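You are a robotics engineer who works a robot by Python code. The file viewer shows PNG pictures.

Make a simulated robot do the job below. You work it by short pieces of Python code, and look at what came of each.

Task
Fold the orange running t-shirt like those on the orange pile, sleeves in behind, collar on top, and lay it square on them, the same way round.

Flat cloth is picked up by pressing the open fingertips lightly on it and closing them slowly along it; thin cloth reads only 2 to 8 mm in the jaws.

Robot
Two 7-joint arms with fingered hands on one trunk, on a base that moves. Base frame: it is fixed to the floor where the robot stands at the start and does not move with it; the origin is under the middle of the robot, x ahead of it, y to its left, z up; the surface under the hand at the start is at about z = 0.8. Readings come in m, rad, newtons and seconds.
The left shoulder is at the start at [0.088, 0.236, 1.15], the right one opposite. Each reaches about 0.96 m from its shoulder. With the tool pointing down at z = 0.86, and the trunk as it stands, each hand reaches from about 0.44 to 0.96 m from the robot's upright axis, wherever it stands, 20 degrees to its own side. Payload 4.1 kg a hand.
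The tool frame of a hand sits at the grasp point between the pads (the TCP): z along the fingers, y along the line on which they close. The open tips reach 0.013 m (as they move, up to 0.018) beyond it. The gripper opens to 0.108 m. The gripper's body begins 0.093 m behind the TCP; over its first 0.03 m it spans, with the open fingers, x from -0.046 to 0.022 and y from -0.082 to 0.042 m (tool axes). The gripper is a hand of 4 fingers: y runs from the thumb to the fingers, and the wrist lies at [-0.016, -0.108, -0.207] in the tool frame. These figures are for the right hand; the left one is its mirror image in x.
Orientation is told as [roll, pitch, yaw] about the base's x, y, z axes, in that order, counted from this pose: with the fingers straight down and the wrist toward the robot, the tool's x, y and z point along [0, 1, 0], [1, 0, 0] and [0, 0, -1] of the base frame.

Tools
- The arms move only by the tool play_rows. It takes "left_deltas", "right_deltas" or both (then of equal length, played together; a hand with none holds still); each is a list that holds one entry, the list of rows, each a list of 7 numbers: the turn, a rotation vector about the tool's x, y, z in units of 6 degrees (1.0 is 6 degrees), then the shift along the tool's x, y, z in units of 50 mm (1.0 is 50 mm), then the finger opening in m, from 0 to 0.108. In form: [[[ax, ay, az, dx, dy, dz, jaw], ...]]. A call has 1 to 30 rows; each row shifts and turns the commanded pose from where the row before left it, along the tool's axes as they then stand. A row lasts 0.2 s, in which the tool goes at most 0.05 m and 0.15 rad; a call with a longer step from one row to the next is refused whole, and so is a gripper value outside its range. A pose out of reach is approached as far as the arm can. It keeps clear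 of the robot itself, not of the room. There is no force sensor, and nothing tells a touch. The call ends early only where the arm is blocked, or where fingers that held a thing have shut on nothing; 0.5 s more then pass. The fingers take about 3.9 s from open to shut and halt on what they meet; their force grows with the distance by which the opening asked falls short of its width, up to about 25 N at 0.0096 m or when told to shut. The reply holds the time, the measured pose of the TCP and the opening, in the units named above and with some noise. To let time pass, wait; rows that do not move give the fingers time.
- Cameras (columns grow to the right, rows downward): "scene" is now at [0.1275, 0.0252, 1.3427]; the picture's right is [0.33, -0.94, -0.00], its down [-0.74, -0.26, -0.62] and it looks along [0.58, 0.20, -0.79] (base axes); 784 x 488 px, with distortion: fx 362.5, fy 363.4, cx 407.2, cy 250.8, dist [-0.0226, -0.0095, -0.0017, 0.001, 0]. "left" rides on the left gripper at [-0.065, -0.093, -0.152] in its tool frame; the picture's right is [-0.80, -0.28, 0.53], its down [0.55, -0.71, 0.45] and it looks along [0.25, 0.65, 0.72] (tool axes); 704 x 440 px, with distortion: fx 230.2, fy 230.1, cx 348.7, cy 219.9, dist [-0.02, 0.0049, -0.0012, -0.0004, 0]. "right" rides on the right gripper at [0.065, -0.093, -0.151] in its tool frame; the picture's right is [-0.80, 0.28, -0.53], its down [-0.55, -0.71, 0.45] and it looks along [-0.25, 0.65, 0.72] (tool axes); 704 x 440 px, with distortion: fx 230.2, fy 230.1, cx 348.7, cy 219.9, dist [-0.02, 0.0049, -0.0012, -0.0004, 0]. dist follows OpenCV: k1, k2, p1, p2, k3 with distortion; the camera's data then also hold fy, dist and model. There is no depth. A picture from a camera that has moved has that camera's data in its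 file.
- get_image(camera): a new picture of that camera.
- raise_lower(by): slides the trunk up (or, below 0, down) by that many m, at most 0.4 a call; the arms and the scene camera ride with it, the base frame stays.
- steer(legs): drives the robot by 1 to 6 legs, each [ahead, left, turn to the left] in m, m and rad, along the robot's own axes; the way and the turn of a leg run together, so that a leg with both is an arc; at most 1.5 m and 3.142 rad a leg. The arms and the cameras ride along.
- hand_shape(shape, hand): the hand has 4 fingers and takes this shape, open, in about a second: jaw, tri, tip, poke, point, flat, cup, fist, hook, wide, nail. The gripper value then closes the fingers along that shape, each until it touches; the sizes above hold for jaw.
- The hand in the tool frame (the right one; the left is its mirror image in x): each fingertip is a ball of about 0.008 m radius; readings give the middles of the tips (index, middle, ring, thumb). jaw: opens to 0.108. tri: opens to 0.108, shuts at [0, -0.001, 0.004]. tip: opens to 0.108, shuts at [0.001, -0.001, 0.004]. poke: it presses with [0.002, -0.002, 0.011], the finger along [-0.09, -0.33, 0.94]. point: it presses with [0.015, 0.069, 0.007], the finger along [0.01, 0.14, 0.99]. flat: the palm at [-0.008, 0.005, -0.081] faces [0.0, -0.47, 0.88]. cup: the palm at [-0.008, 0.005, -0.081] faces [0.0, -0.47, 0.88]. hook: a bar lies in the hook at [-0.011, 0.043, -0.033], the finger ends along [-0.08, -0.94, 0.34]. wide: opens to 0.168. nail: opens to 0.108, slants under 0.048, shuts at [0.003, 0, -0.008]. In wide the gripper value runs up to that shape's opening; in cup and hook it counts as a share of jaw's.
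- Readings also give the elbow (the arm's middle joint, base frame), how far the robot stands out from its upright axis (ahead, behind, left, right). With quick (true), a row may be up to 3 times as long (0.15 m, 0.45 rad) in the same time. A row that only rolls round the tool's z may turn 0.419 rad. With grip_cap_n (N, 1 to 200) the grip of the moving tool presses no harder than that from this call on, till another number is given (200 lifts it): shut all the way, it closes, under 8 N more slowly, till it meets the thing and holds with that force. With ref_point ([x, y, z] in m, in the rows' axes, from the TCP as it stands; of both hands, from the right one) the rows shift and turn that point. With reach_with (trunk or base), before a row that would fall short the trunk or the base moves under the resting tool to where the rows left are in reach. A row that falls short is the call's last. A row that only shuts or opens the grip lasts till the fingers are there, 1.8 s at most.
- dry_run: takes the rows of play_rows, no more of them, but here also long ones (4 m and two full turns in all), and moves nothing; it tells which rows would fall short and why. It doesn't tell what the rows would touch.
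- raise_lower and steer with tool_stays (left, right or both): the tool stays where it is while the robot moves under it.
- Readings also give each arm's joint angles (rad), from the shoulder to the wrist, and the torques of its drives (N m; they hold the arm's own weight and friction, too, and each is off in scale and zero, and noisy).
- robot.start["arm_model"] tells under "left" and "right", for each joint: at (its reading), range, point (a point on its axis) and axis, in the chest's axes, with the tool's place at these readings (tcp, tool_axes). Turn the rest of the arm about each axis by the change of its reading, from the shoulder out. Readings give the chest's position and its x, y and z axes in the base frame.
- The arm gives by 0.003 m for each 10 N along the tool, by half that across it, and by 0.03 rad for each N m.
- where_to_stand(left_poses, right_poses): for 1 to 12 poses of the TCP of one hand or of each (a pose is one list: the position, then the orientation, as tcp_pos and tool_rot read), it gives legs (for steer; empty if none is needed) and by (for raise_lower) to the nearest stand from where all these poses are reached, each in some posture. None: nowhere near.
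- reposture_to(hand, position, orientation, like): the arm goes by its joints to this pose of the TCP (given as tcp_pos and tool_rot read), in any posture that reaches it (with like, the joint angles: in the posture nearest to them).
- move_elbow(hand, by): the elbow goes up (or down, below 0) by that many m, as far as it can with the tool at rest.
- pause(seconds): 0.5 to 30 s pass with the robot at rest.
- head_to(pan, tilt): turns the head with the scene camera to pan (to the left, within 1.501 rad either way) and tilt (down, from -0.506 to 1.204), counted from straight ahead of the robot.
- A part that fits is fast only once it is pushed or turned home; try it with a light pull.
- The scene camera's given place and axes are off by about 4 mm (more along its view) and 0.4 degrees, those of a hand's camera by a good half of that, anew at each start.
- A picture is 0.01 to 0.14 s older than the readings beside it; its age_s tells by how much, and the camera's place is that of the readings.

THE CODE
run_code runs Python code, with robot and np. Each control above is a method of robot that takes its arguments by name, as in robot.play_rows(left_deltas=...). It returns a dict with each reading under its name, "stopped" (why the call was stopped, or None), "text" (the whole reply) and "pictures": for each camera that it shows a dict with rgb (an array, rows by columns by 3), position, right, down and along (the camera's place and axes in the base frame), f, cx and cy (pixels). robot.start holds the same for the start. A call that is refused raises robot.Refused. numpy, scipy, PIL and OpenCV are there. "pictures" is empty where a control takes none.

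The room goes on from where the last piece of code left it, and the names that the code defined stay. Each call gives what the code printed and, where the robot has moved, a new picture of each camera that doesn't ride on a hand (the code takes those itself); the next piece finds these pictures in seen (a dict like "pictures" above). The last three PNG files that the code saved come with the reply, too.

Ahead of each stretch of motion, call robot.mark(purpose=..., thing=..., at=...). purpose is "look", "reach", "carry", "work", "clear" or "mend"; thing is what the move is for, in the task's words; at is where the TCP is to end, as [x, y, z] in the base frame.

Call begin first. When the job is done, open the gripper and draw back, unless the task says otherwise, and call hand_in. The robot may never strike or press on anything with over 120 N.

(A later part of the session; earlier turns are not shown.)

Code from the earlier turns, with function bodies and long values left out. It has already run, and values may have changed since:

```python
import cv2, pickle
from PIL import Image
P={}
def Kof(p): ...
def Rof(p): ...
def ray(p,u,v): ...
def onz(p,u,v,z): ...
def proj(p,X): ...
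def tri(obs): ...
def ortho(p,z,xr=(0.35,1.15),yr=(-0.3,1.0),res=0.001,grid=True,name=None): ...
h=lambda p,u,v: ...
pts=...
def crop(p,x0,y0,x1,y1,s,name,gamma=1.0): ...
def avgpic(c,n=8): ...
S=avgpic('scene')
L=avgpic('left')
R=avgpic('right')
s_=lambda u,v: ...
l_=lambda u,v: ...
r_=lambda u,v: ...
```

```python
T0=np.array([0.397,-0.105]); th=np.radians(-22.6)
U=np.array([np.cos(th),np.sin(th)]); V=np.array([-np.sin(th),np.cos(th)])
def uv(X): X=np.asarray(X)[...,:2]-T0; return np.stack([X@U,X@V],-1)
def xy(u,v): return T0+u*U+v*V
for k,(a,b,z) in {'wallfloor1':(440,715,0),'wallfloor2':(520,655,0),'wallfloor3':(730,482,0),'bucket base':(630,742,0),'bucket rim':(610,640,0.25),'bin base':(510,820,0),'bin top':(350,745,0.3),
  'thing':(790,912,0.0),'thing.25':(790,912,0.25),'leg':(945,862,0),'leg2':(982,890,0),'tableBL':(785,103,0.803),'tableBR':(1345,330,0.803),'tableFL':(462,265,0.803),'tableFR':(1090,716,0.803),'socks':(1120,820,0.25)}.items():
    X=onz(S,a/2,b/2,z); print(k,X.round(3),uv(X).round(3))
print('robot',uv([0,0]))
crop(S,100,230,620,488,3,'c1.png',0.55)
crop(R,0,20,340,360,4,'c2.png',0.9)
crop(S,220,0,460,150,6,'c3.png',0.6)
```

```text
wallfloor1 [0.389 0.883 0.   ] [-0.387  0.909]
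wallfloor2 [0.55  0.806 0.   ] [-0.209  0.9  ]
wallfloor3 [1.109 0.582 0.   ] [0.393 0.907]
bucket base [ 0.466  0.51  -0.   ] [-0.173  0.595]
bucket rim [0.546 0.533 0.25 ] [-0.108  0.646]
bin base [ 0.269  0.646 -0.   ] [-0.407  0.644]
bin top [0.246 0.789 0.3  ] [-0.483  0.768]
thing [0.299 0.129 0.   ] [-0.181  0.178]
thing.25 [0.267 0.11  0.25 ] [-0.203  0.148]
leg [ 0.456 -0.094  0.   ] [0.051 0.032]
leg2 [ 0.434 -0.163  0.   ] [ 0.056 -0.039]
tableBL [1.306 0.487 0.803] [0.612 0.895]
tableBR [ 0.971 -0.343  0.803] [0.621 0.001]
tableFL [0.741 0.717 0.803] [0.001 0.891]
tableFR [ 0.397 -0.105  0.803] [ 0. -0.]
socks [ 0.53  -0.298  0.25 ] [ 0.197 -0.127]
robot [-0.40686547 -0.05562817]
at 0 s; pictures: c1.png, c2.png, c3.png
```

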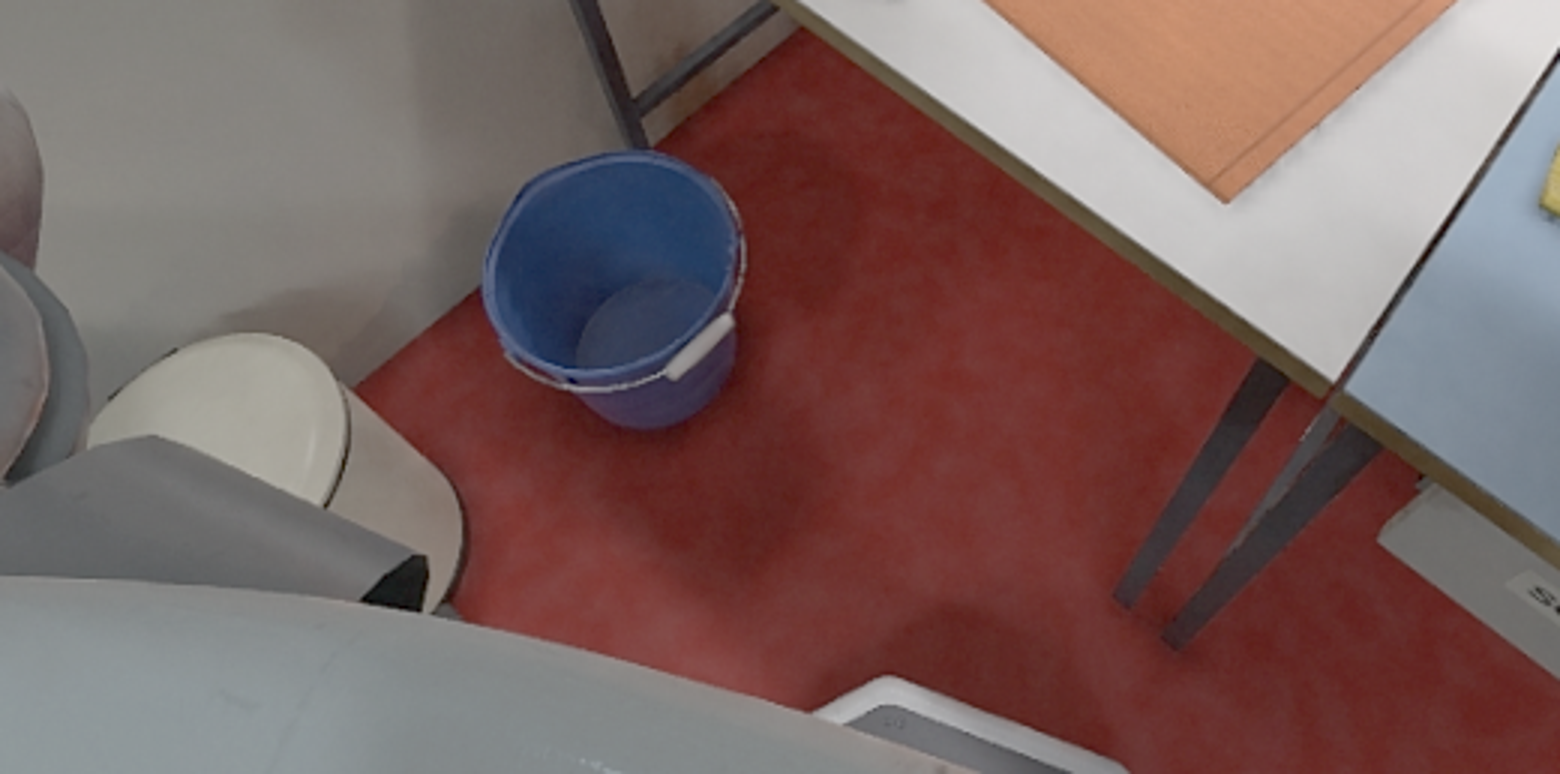

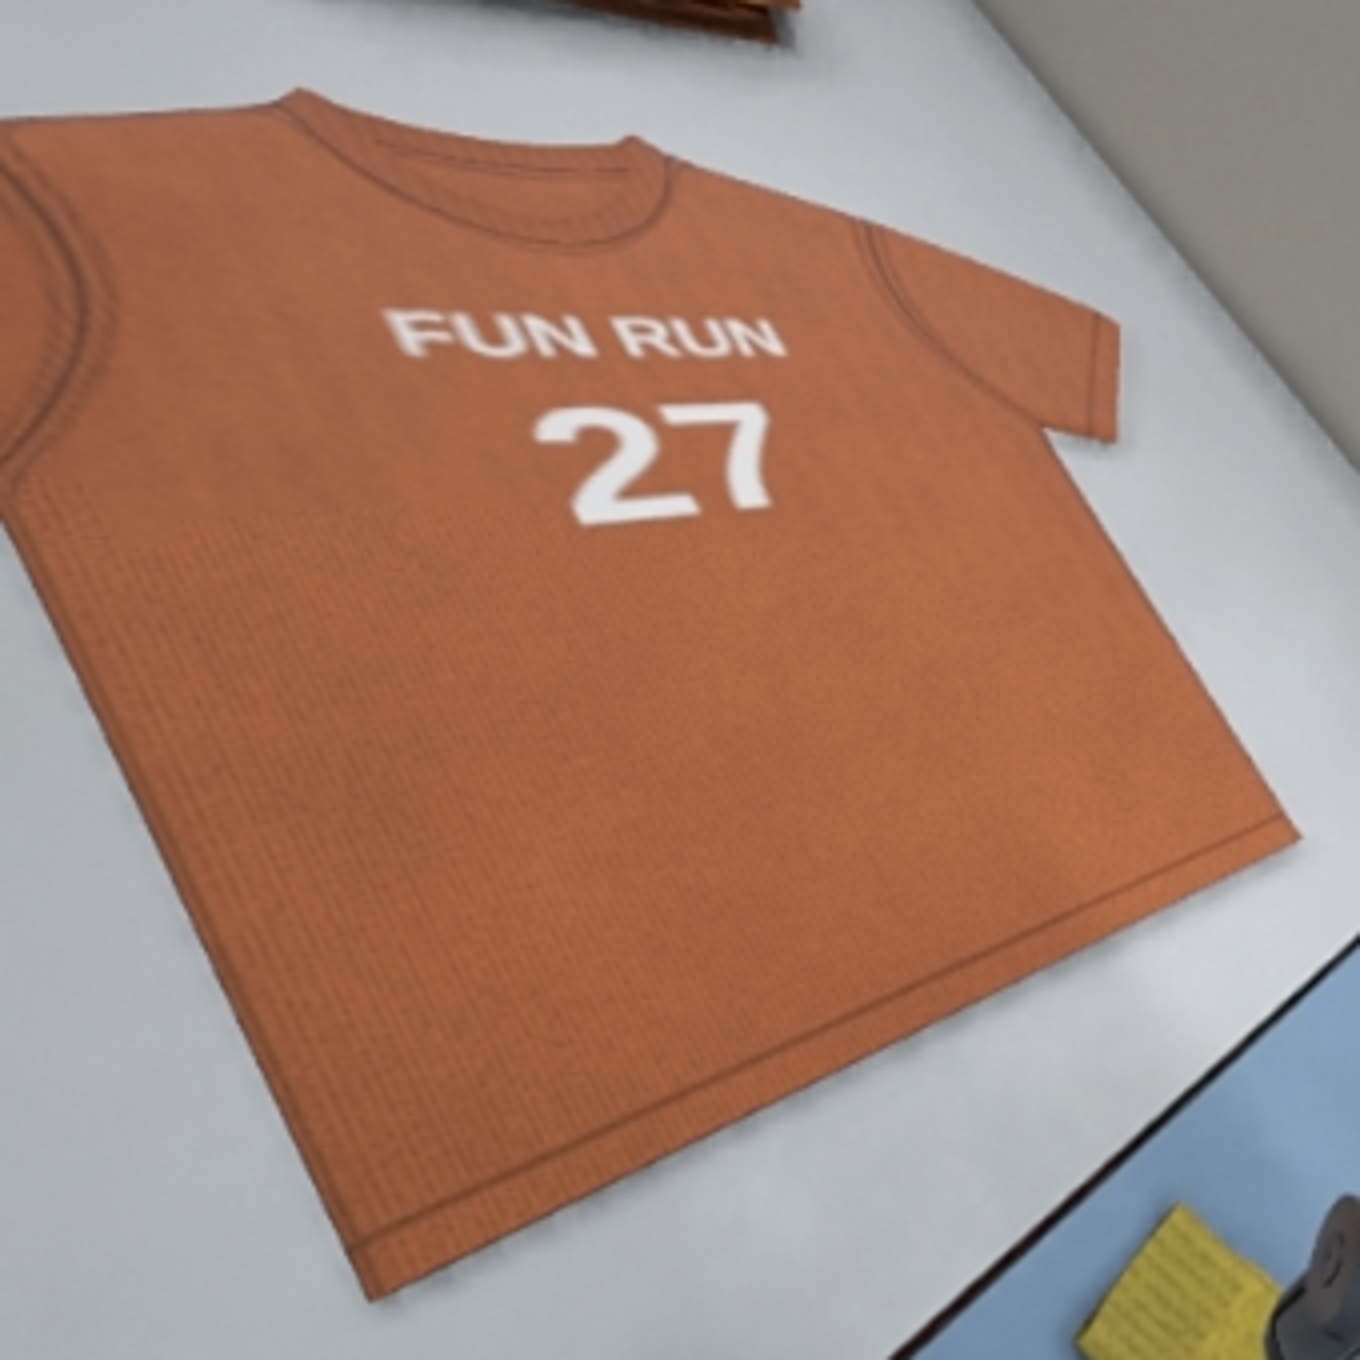

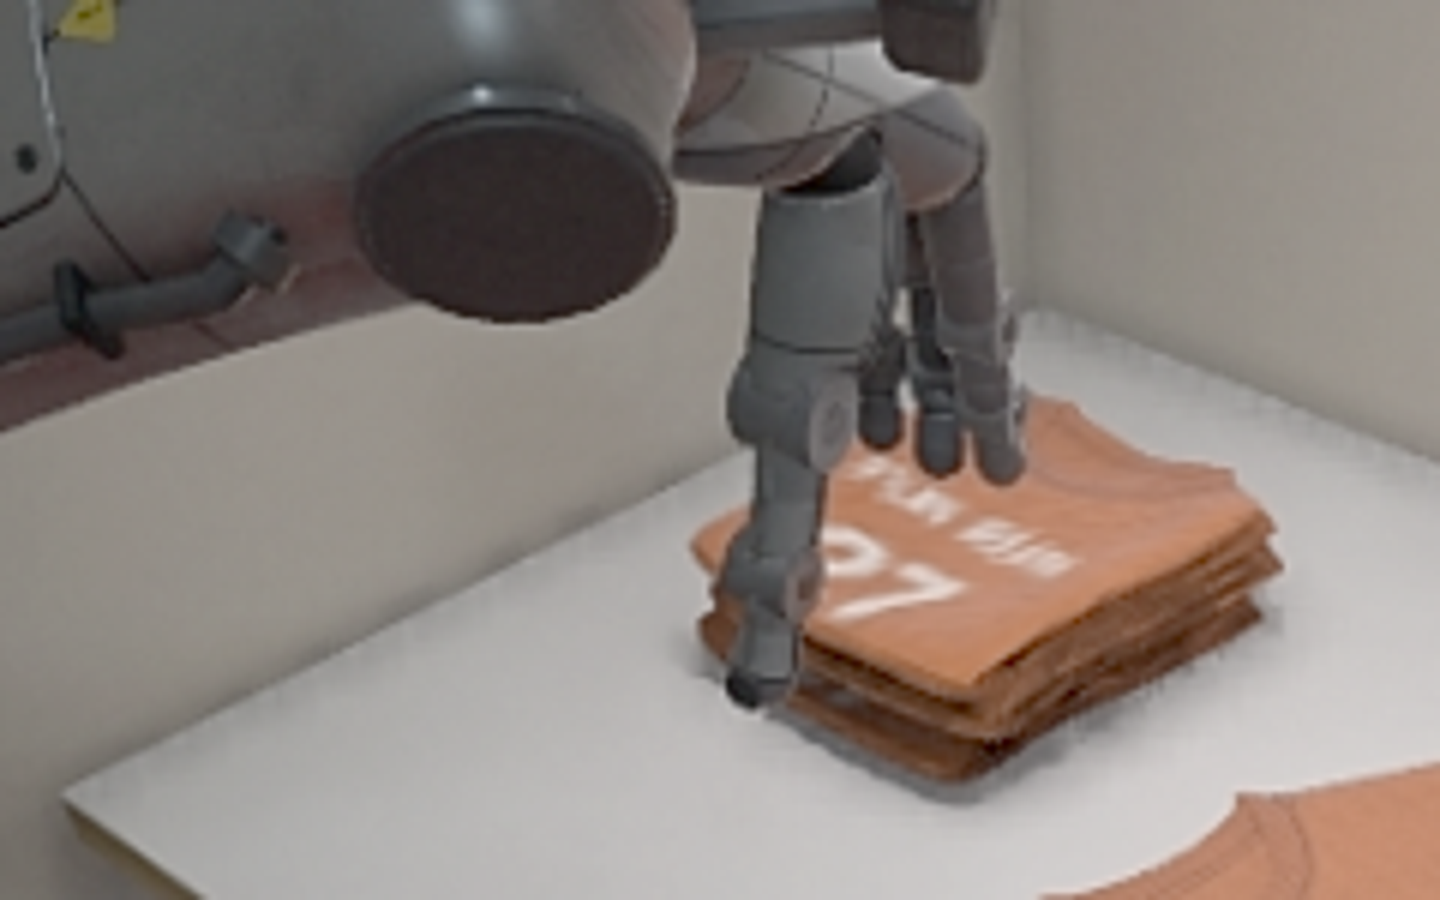

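```python
from scipy.spatial.transform import Rotation as Rot, Slerp
from scipy.optimize import least_squares
R0=np.array([[0,1,0],[1,0,0],[0,0,-1.]]).T
def Rt(rpy): return Rot.from_euler('xyz',rpy).as_matrix()@R0
def rpy_of(Rm): return Rot.from_matrix(Rm@R0.T).as_euler('xyz')
def Ryt(yaw,tilt=0,roll=0):  # degrees, base frame; tilt>0 fingers forward
    return Rt(np.radians([roll,-tilt,yaw]))
AM=robot.start['arm_model']
def fk(hd,q):
    m=AM[hd]; Rr=np.eye(3); t=np.zeros(3); pts=[]
    for i in range(7):
        p=np.array(m['point'][i]); a=np.array(m['axis'][i]); a=a/np.linalg.norm(a)
        pts.append(Rr@p+t)
        Ri=Rot.from_rotvec(a*(q[i]-m['at'][i])).as_matrix()
        t=Rr@(p-Ri@p)+t; Rr=Rr@Ri
    return Rr@np.array(m['tcp'])+t, Rr@np.array(m['tool_axes']).T, np.array(pts)
def ik(hd,pos,Rm,base=(0.0047,0,0),cz=1.14,q0=None,margin=0.1):
    m=AM[hd]; Rb=Rot.from_euler('z',base[2]).as_matrix(); o=np.array([base[0],base[1],cz])
    pc=Rb.T@(np.array(pos)-o); Rc=Rb.T@Rm
    rg=np.array(m['range']); lo=rg[:,0]+margin; hi=rg[:,1]-margin
    q0=np.clip(m['at'] if q0 is None else q0,lo+1e-3,hi-1e-3)
    def f(q):
        p,Rr,_=fk(hd,q)
        return np.concatenate([(p-pc)*10,Rot.from_matrix(Rr@Rc.T).as_rotvec()*2,(q-q0)*0.02])
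    s=least_squares(f,q0,bounds=(lo,hi),max_nfev=60)
    p,Rr,pts=fk(hd,s.x)
    return s.x,np.linalg.norm(p-pc),np.degrees(np.linalg.norm(Rot.from_matrix(Rr@Rc.T).as_rotvec())),pts@Rb.T+o
# shirt frame
def ortho2(p,z,o,a,sr,lr,res=0.0005,name=None,st=0.05,gamma=1.0):
    # image up = a, image right = lateral (a turned clockwise)
    n=np.array([a[1],-a[0]])
    ss=np.arange(sr[1],sr[0],-res); ls=np.arange(lr[0],lr[1],res)
    Lg,Sg=np.meshgrid(ls,ss)
    XY=o+Sg[...,None]*a+Lg[...,None]*n
    q=proj(p,np.concatenate([XY.reshape(-1,2),np.full((Sg.size,1),z)],1)).astype(np.float32)
    src=(255*(p['rgb']/255.)**gamma).astype(np.uint8)
    im=np.ascontiguousarray(cv2.remap(src,q[:,0].reshape(Sg.shape),q[:,1].reshape(Sg.shape),cv2.INTER_CUBIC))
    if st:
        ov=im.copy()
        rs=[(x,int(round((sr[1]-x)/res))) for x in np.arange(np.ceil(sr[0]/st)*st,sr[1],st)]
        cs=[(y,int(round((y-lr[0])/res))) for y in np.arange(np.ceil(lr[0]/st)*st,lr[1],st)]
        for x,r in rs: cv2.line(ov,(0,r),(im.shape[1],r),(0,255,255),1)
        for y,c in cs: cv2.line(ov,(c,0),(c,im.shape[0]),(0,255,255),1)
        im=cv2.addWeighted(im,0.75,ov,0.25,0)
        for x,r in rs: cv2.putText(im,f'{x:.2f}',(2,r-2),0,0.45,(255,255,0),1)
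        for y,c in cs: cv2.putText(im,f'{y:.2f}',(c+1,12),0,0.45,(255,255,0),1)
    if name: Image.fromarray(im).save(name)
    return im
for k,o in pts.items():
    oo=[x for x in o if x[0] is not P['scene']]
    if len(oo)==2: print(k,*tri(oo))
H0=np.array([0.623,-0.120]); a0=np.array([0.502,0.865]); n0=np.array([a0[1],-a0[0]])
ortho2(L,0.805,H0,a0,(-0.04,0.5),(-0.3,0.3),name='c1.png');
ortho2(R,0.805,H0,a0,(-0.04,0.5),(-0.3,0.3),name='c2.png');
ortho2(S,0.805,H0,a0,(-0.04,0.5),(-0.3,0.3),name='c3.png');
```

```text
hem far [ 0.76375055 -0.2037513   0.80747006] [0.002, 0.002]
far sleeve top [1.01510609 0.03904085 0.80681501] [0.0021, 0.0021]
far sleeve bot [ 0.92307021 -0.01006384  0.80772507] [0.003, 0.003]
far armpit [0.90213671 0.01925286 0.80255769] [0.0019, 0.0019]
neck far [0.89313791 0.23597846 0.80714125] [0.0018, 0.0018]
neck near [0.80100859 0.28987355 0.80719038] [0.0017, 0.0017]
at 0 s; pictures: c1.png, c2.png, c3.png
```

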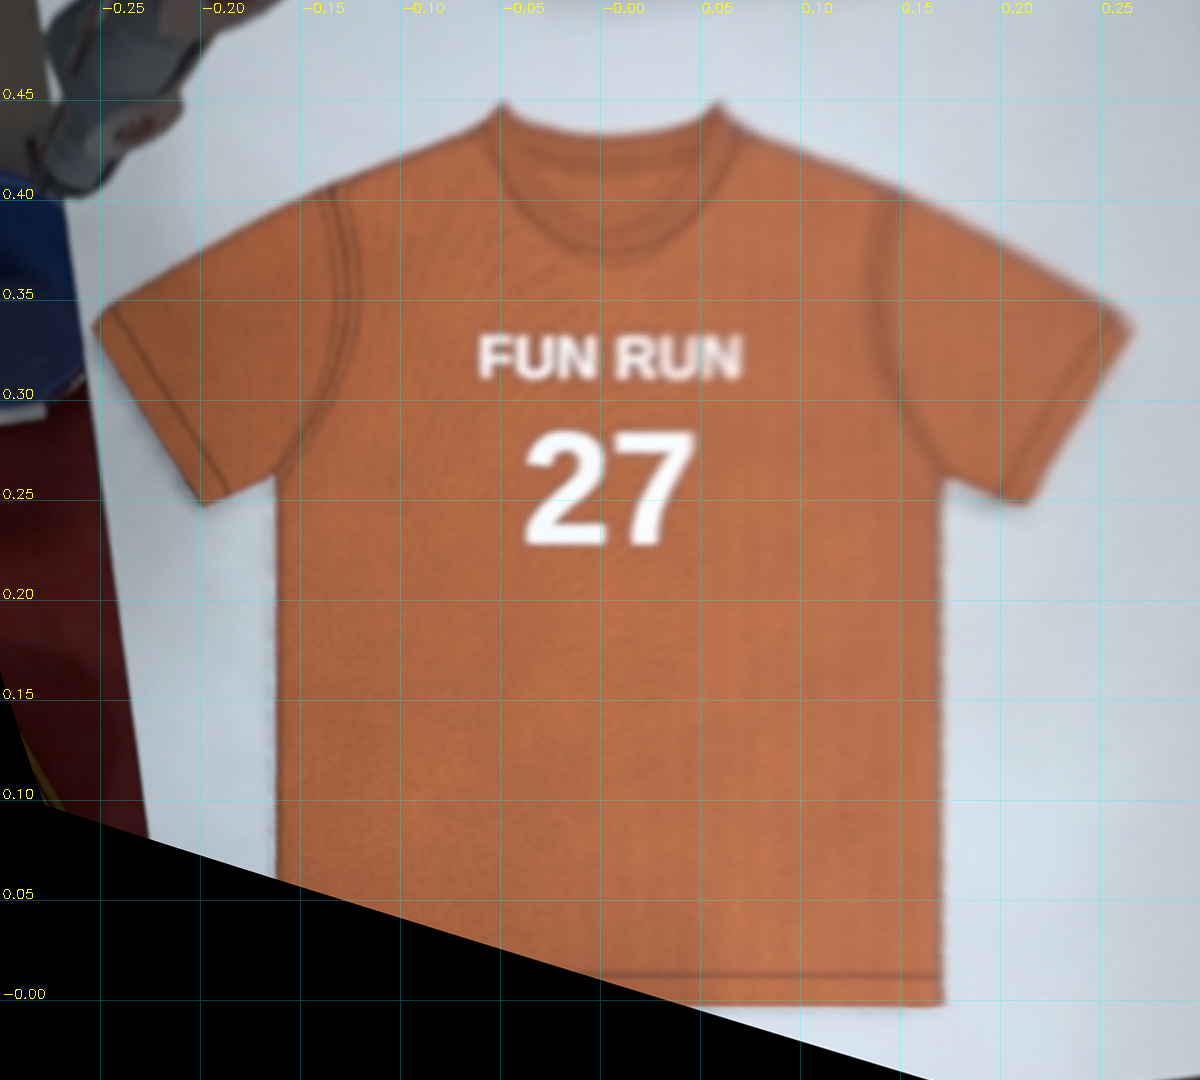

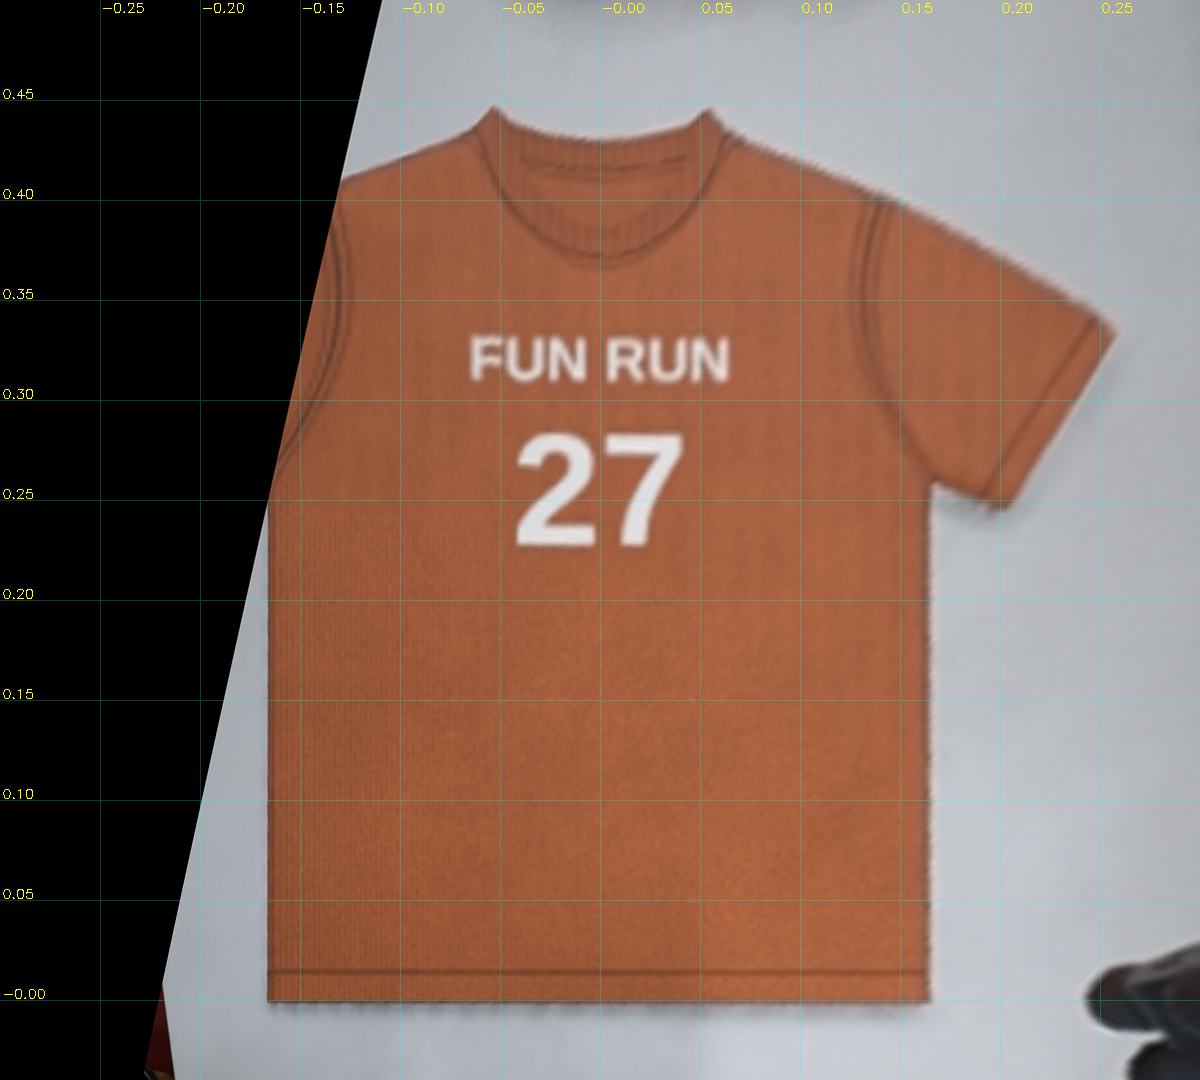

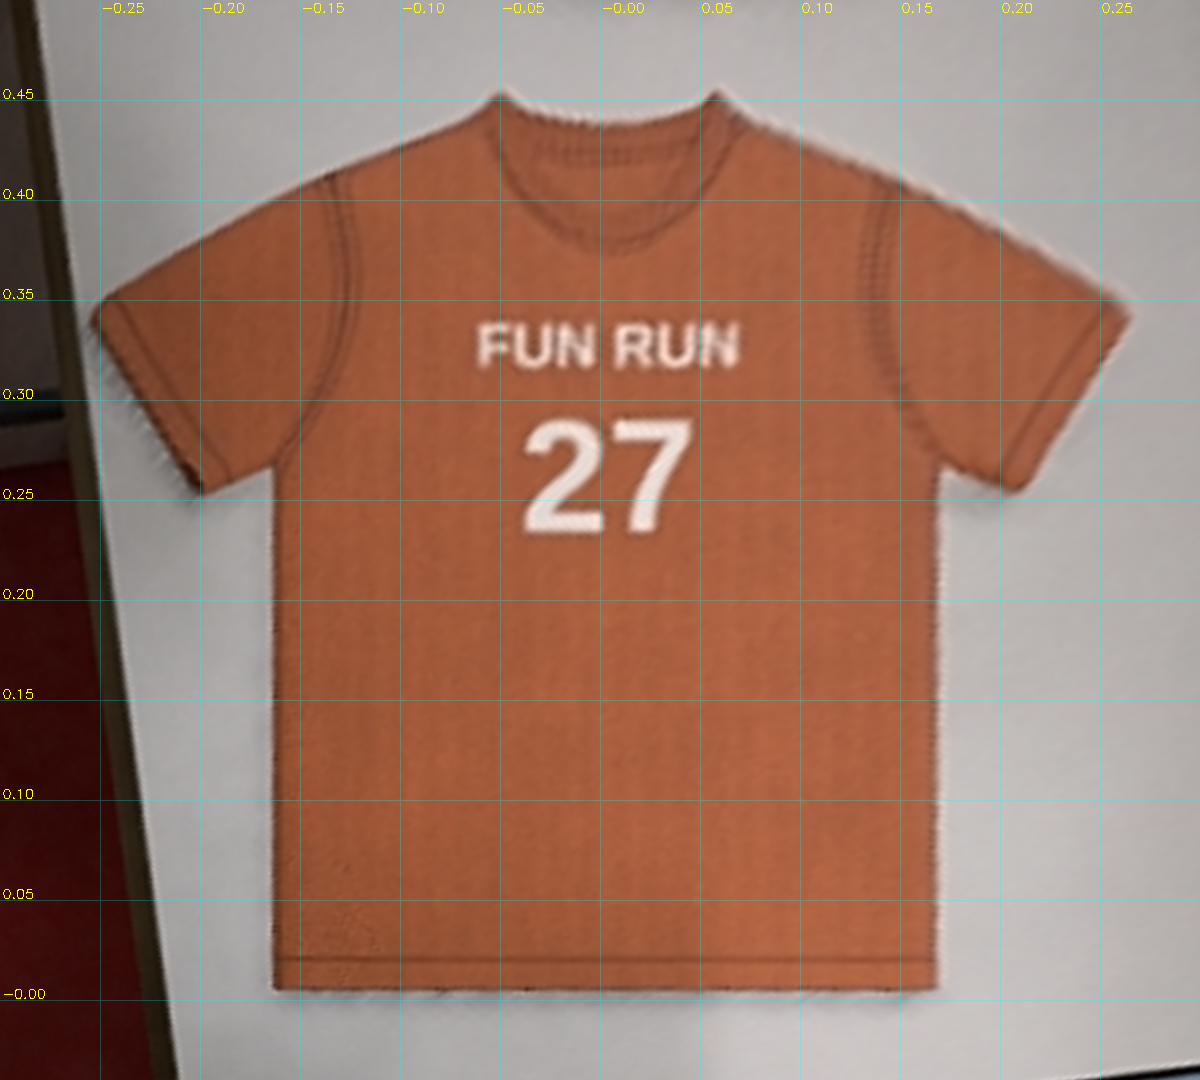

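```python
H0=np.array([0.623,-0.120])+0.002*n0
def sh(s,l,z): return np.array([*(H0+s*a0+l*n0),z])
np.set_printoptions(precision=3,suppress=True,linewidth=160)
def chk(tag,hd,pos,Rm,**k):
    q,ep,er,pp=ik(hd,pos,Rm,**k)
    print(f'{tag:22s}{hd:6s}',np.array(pos).round(3),'err %.3f %.1f'%(ep,er),q.round(2),'elbow uv',uv(pp[3]).round(2),pp[3][2].round(2))
    return q
chk('grasp','right',sh(0.025,-0.085,0.815),Ryt(-30)); chk('grasp','left',sh(0.395,-0.085,0.815),Ryt(-30))
for yaw in (-30,-45,-60):
    a=np.array([-np.sin(np.radians(yaw)),np.cos(np.radians(yaw))]); n=np.array([a[1],-a[0]])
    C=xy(0.27,0.27)
    print('yaw',yaw,'corners',[uv(C+i*0.223*a+j*0.088*n).round(2) for i in(-1,1) for j in (-1,1)])
    for tag,l,z,t in (('hang',-0.085,1.16,20),('rev',0.085,0.98,20),('end',-0.07,0.83,45)):
        chk(tag,'right',[*(C-0.198*a+l*n),z],Ryt(yaw,t)); chk(tag,'left',[*(C+0.172*a+l*n),z],Ryt(yaw,t))
```

```text
grasp                 right  [ 0.564 -0.057  0.815] err 0.000 0.0 [ 1.1   0.56 -1.08  1.86 -2.53  1.91 -1.36] elbow uv [ 0.13 -0.21] 1.02
grasp                 left   [0.749 0.263 0.815] err 0.000 0.0 [ 0.85  0.87 -0.83  1.55  1.06 -0.98  0.23] elbow uv [-0.26  0.52] 1.01
yaw -30 corners [array([0.15, 0.06]), array([0.33, 0.04]), array([0.21, 0.5 ]), array([0.39, 0.48])]
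hang                  right  [ 0.577 -0.088  1.16 ] err 0.000 0.0 [ 2.    0.83 -1.36  1.89 -1.97  1.91 -1.3 ] elbow uv [ 0.1  -0.22] 1.37
hang                  left   [0.762 0.232 1.16 ] err 0.000 0.0 [ 1.15  0.99 -0.54  1.72  1.2  -1.18  0.35] elbow uv [-0.24  0.54] 1.13
rev                   right  [ 0.725 -0.173  0.98 ] err 0.000 0.0 [ 1.2   0.74 -0.84  1.73 -2.75  1.82 -1.8 ] elbow uv [ 0.15 -0.26] 1.09
rev                   left   [0.91  0.147 0.98 ] err 0.000 0.0 [ 1.21  0.6  -0.81  1.09  1.1  -0.78  0.11] elbow uv [-0.13  0.44] 1.08
end                   right  [ 0.59  -0.096  0.83 ] err 0.000 0.0 [ 1.77  0.15 -2.19  1.78 -2.34  1.91 -0.39] elbow uv [ 0.07 -0.  ] 1.2
end                   left   [0.775 0.224 0.83 ] err 0.000 0.0 [ 0.47  0.71 -0.59  1.58  0.54 -0.18  0.32] elbow uv [-0.34  0.47] 0.89
yaw -45 corners [array([0.1, 0.1]), array([0.27, 0.03]), array([0.27, 0.51]), array([0.44, 0.44])]
hang                  right  [ 0.55  -0.039  1.16 ] err 0.000 0.0 [ 2.25  0.6  -1.64  1.7  -1.68  1.91 -1.01] elbow uv [ 0.04 -0.13] 1.42
hang                  left   [0.812 0.222 1.16 ] err 0.000 0.0 [ 1.25  0.82 -0.43  1.34  1.41 -1.25 -0.16] elbow uv [-0.18  0.5 ] 1.13
rev                   right  [ 0.67 -0.16  0.98] err 0.000 0.0 [ 1.6   0.75 -1.4   1.71 -2.33  1.91 -1.2 ] elbow uv [ 0.15 -0.22] 1.22
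rev                   left   [0.932 0.102 0.98 ] err 0.001 0.3 [ 1.44  0.35 -0.59  0.43  1.48 -0.89 -0.7 ] elbow uv [-0.06  0.35] 1.14
end                   right  [ 0.561 -0.05   0.83 ] err 0.000 0.0 [ 1.83 -0.06 -2.19  1.52 -1.95  1.91 -0.37] elbow uv [0.02 0.06] 1.19
end                   left   [0.822 0.212 0.83 ] err 0.000 0.0 [ 0.92  0.86 -1.3   1.17  0.63  0.41  0.66] elbow uv [-0.25  0.51] 1.01
yaw -60 corners [array([0.06, 0.15]), array([0.2 , 0.04]), array([0.34, 0.5 ]), array([0.48, 0.39])]
hang                  right  [0.536 0.015 1.16 ] err 0.000 0.0 [ 2.39  0.36 -1.85  1.42 -1.38  1.91 -0.9 ] elbow uv [-0.03 -0.05] 1.44
hang                  left   [0.856 0.2   1.16 ] err 0.000 0.1 [ 1.52  0.61 -0.35  0.66  1.52 -1.41 -0.75] elbow uv [-0.11  0.43] 1.2
rev                   right  [ 0.621 -0.132  0.98 ] err 0.000 0.0 [ 1.85  0.59 -1.73  1.62 -1.92  1.91 -0.81] elbow uv [ 0.12 -0.14] 1.29
rev                   left   [0.941 0.053 0.98 ] err 0.024 7.0 [ 1.47  0.29 -0.54  0.37  1.57 -0.93 -0.95] elbow uv [-0.05  0.33] 1.14
end                   right  [0.544 0.002 0.83 ] err 0.000 0.0 [ 1.88 -0.25 -2.27  1.17 -1.6   1.91 -0.47] elbow uv [-0.04  0.1 ] 1.18
end                   left   [0.864 0.187 0.83 ] err 0.005 1.6 [ 1.21  0.47 -2.42  0.37  1.29  1.14  0.94] elbow uv [-0.13  0.41] 1.02
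at 0 s; pictures: none, as the robot has not moved
```

```python
TH=-22.6
def B(u,v,hdg): return (*xy(u,v),np.radians(hdg+TH))
def pz(u,v,z): return np.array([*xy(u,v),z])
def swivel_opt(hd,pos,Rm,base,cz):
    q,ep,er,pp=ik(hd,pos,Rm,base=base,cz=cz,margin=0.15)
    return f'{hd[0]} e{ep:.3f}/{er:.0f} j4 {q[3]:.2f} j6 {q[5]:5.2f} elb {uv(pp[3]).round(2)} z{pp[3][2]-cz:5.2f}'
def stage1(base,cz,phi,C):
    a=np.array([np.cos(np.radians(phi)),np.sin(np.radians(phi))]); n=np.array([a[1],-a[0]]); C=np.array(C)
    print('  grasp',swivel_opt('right',sh(0.025,-0.085,0.815),Ryt(-30),base,cz),'|',swivel_opt('left',sh(0.395,-0.085,0.815),Ryt(-30),base,cz))
    for tag,l,z,t in (('hang ',-0.085,1.16,10),('rev  ',0.085,0.98,20),('end  ',-0.07,0.83,45)):
        print(' ',tag,swivel_opt('right',pz(*(C-0.198*a+l*n),z),Ryt(phi-90+TH,t),base,cz),'|',swivel_opt('left',pz(*(C+0.172*a+l*n),z),Ryt(phi-90+TH,t),base,cz))
def stage2(base,cz,phi,C):
    a=np.array([np.cos(np.radians(phi)),np.sin(np.radians(phi))]); n=np.array([a[1],-a[0]]); C=np.array(C)
    for z in (0.82,1.1):
        print('  mid',z,swivel_opt('right',pz(*(C+0.065*n),z),Ryt(phi+TH+10,0,6),base,cz),'|',swivel_opt('left',pz(*(C-0.065*n),z),Ryt(phi+TH-10,0,-6),base,cz))
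def stage3(base,cz):
    for u,z,t in ((0.47,1.1,25),(0.28,0.89,55)):
        print('  pile',z,swivel_opt('right',pz(u,0.62,z),Ryt(TH+10,t,6),base,cz),'|',swivel_opt('left',pz(u,0.75,z),Ryt(TH-10,t,-6),base,cz))
for b,cz,phi in (((-0.407,-0.056,22.6),1.14,82.5),((-0.407,-0.056,22.6),1.29,82.5),((-0.40,0.18,0),1.14,65),((-0.40,0.18,0),1.29,65),((-0.40,0.18,20),1.29,70)):
    print(b,cz,phi); stage1(B(*b),cz,phi,(0.27,0.27))
for b,cz,phi in (((-0.40,0.18,30),1.29,65),((-0.40,0.18,20),1.29,70),((-0.40,0.18,35),1.29,82),((-0.40,0.18,35),1.14,70),((-0.407,-0.056,22.6),1.29,70)):
    print(b,cz,phi); stage2(B(*b),cz,phi,(0.27,0.27)); stage3(B(*b),cz)
```

```text
(-0.407, -0.056, 22.6) 1.14 82.5
  grasp r e0.000/0 j4 1.83 j6  1.86 elb [ 0.13 -0.21] z-0.10 | l e0.000/0 j4 1.53 j6 -0.98 elb [-0.26  0.52] z-0.13
  hang  r e0.000/0 j4 1.78 j6  1.86 elb [ 0.1  -0.23] z 0.21 | l e0.000/0 j4 1.57 j6 -1.36 elb [-0.21  0.52] z 0.01
  rev   r e0.000/0 j4 1.71 j6  1.79 elb [ 0.14 -0.26] z-0.03 | l e0.000/0 j4 1.05 j6 -0.77 elb [-0.13  0.44] z-0.06
  end   r e0.000/0 j4 1.76 j6  1.86 elb [0.06 0.01] z 0.06 | l e0.000/0 j4 1.56 j6 -0.17 elb [-0.34  0.47] z-0.25
(-0.407, -0.056, 22.6) 1.29 82.5
  grasp r e0.000/0 j4 1.63 j6  1.64 elb [ 0.09 -0.21] z-0.18 | l e0.000/0 j4 1.26 j6 -0.71 elb [-0.25  0.48] z-0.19
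  hang  r e0.000/0 j4 1.93 j6  1.86 elb [ 0.14 -0.22] z 0.11 | l e0.000/0 j4 1.69 j6 -1.12 elb [-0.25  0.53] z-0.06
  rev   r e0.000/0 j4 1.60 j6  1.55 elb [ 0.14 -0.25] z-0.05 | l e0.000/0 j4 0.86 j6 -0.54 elb [-0.13  0.41] z-0.12
  end   r e0.000/0 j4 1.42 j6  1.86 elb [ 0.05 -0.01] z-0.09 | l e0.000/0 j4 1.16 j6  0.21 elb [-0.31  0.44] z-0.27
(-0.4, 0.18, 0) 1.14 65
  grasp r e0.000/0 j4 2.05 j6  1.76 elb [-0.02 -0.22] z-0.16 | l e0.000/0 j4 2.17 j6 -1.18 elb [-0.17  0.74] z-0.14
  hang  r e0.000/0 j4 1.94 j6  1.86 elb [-0.01 -0.16] z 0.24 | l e0.000/0 j4 1.94 j6 -1.41 elb [-0.07  0.71] z 0.00
  rev   r e0.000/0 j4 1.89 j6  1.86 elb [ 0.03 -0.22] z-0.00 | l e0.000/0 j4 1.57 j6 -0.86 elb [-0.02  0.64] z-0.09
  end   r e0.000/0 j4 1.87 j6  1.86 elb [0.02 0.14] z 0.07 | l e0.000/0 j4 1.87 j6 -0.28 elb [-0.24  0.66] z-0.28
(-0.4, 0.18, 0) 1.29 65
  grasp r e0.000/0 j4 1.82 j6  1.40 elb [-0.   -0.21] z-0.15 | l e0.000/0 j4 1.88 j6 -0.94 elb [-0.19  0.71] z-0.21
  hang  r e0.000/0 j4 2.08 j6  1.86 elb [ 0.04 -0.14] z 0.14 | l e0.000/0 j4 2.05 j6 -1.14 elb [-0.11  0.73] z-0.06
  rev   r e0.000/0 j4 1.79 j6  1.67 elb [ 0.04 -0.2 ] z-0.04 | l e0.000/0 j4 1.43 j6 -0.61 elb [-0.04  0.62] z-0.16
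  end   r e0.001/1 j4 1.51 j6  1.86 elb [0.01 0.12] z-0.08 | l e0.000/0 j4 1.52 j6  0.04 elb [-0.24  0.62] z-0.31
(-0.4, 0.18, 20) 1.29 70
  grasp r e0.000/0 j4 2.06 j6  1.43 elb [ 0.09 -0.17] z-0.10 | l e0.000/0 j4 1.63 j6 -0.94 elb [-0.22  0.67] z-0.23
  hang  r e0.001/0 j4 2.36 j6  1.86 elb [ 0.09 -0.15] z 0.15 | l e0.000/0 j4 1.84 j6 -1.19 elb [-0.14  0.7 ] z-0.07
  rev   r e0.000/0 j4 2.05 j6  1.64 elb [ 0.09 -0.21] z-0.02 | l e0.000/0 j4 1.06 j6 -0.55 elb [-0.08  0.57] z-0.14
  end   r e0.011/8 j4 1.78 j6  1.86 elb [0.1  0.15] z-0.07 | l e0.000/0 j4 1.33 j6 -0.00 elb [-0.27  0.58] z-0.32
(-0.4, 0.18, 30) 1.29 65
  mid 0.82 r e0.000/0 j4 1.13 j6 -0.44 elb [0.18 0.04] z 0.02 | l e0.000/0 j4 1.09 j6 -1.52 elb [-0.14  0.45] z-0.22
  mid 1.1 r e0.028/22 j4 1.74 j6  0.32 elb [ 0.12 -0.11] z 0.17 | l e0.000/0 j4 1.56 j6 -1.86 elb [-0.07  0.52] z-0.02
  pile 1.1 r e0.012/2 j4 0.18 j6  0.68 elb [0.08 0.28] z 0.00 | l e0.068/14 j4 0.37 j6 -0.46 elb [-0.1   0.59] z-0.03
  pile 0.89 r e0.000/0 j4 0.47 j6  1.23 elb [-0.03  0.33] z-0.13 | l e0.011/3 j4 0.37 j6  0.94 elb [-0.19  0.63] z-0.19
(-0.4, 0.18, 20) 1.29 70
  mid 0.82 r e0.001/1 j4 0.85 j6 -0.63 elb [0.14 0.06] z-0.02 | l e0.000/0 j4 1.26 j6 -1.68 elb [-0.11  0.47] z-0.23
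  mid 1.1 r e0.033/26 j4 1.64 j6  0.21 elb [ 0.1 -0.1] z 0.18 | l e0.000/0 j4 1.73 j6 -1.86 elb [-0.03  0.53] z 0.03
  pile 1.1 r e0.044/7 j4 0.18 j6  0.58 elb [0.05 0.25] z 0.00 | l e0.040/10 j4 0.37 j6 -0.59 elb [-0.06  0.61] z-0.02
  pile 0.89 r e0.031/10 j4 0.65 j6  1.09 elb [-0.01  0.29] z-0.08 | l e0.000/0 j4 0.58 j6  0.84 elb [-0.2   0.67] z-0.20
(-0.4, 0.18, 35) 1.29 82
  mid 0.82 r e0.001/1 j4 0.99 j6 -0.70 elb [0.19 0.08] z 0.00 | l e0.014/4 j4 1.06 j6 -1.46 elb [-0.11  0.44] z-0.14
  mid 1.1 r e0.040/30 j4 1.80 j6  0.12 elb [ 0.13 -0.08] z 0.19 | l e0.000/0 j4 1.33 j6 -1.86 elb [-0.08  0.45] z 0.03
  pile 1.1 r e0.000/0 j4 0.33 j6  0.80 elb [0.1  0.28] z-0.00 | l e0.083/16 j4 0.37 j6 -0.40 elb [-0.12  0.58] z-0.03
  pile 0.89 r e0.000/0 j4 0.68 j6  1.35 elb [-0.    0.34] z-0.11 | l e0.021/5 j4 0.37 j6  0.88 elb [-0.2   0.62] z-0.18
(-0.4, 0.18, 35) 1.14 70
  mid 0.82 r e0.010/8 j4 1.44 j6 -0.46 elb [ 0.17 -0.01] z 0.13 | l e0.000/0 j4 1.28 j6 -1.80 elb [-0.11  0.46] z-0.14
  mid 1.1 r e0.044/29 j4 1.75 j6  1.02 elb [ 0.13 -0.15] z 0.11 | l e0.000/0 j4 1.39 j6 -1.86 elb [-0.09  0.48] z 0.12
  pile 1.1 r e0.000/0 j4 0.32 j6  0.94 elb [0.1  0.28] z 0.07 | l e0.076/17 j4 0.37 j6 -0.51 elb [-0.12  0.59] z 0.04
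  pile 0.89 r e0.000/0 j4 1.18 j6  1.51 elb [0.06 0.33] z 0.04 | l e0.000/0 j4 0.78 j6  0.60 elb [-0.24  0.7 ] z-0.13
(-0.407, -0.056, 22.6) 1.29 70
  mid 0.82 r e0.038/24 j4 0.85 j6  0.08 elb [ 0.12 -0.11] z-0.06 | l e0.000/0 j4 1.36 j6 -1.46 elb [-0.18  0.37] z-0.23
  mid 1.1 r e0.034/24 j4 1.20 j6  0.53 elb [ 0.14 -0.18] z 0.08 | l e0.000/0 j4 1.77 j6 -1.86 elb [-0.13  0.44] z-0.06
  pile 1.1 r e0.192/21 j4 0.18 j6  0.45 elb [0.01 0.06] z 0.00 | l e0.139/27 j4 0.37 j6 -0.41 elb [-0.12  0.43] z-0.03
  pile 0.89 r e0.158/28 j4 0.40 j6  0.63 elb [-0.03  0.08] z-0.06 | l e0.082/20 j4 0.37 j6  0.80 elb [-0.2   0.46] z-0.16
at 0 s; pictures: none, as the robot has not moved
```

```python
ims=[]
for p in (S,L,R):
    q=dict(p); q['rgb']=(255*(p['rgb']/255.)**0.55).astype(np.uint8)
    ims.append(ortho(q,0.15,xr=(0.0,0.9),yr=(-0.45,0.9),res=0.0015))
for i,im in enumerate(ims): Image.fromarray(im).save(f'c{i+1}.png')
```

```text
at 0 s; pictures: c1.png, c2.png, c3.png
```

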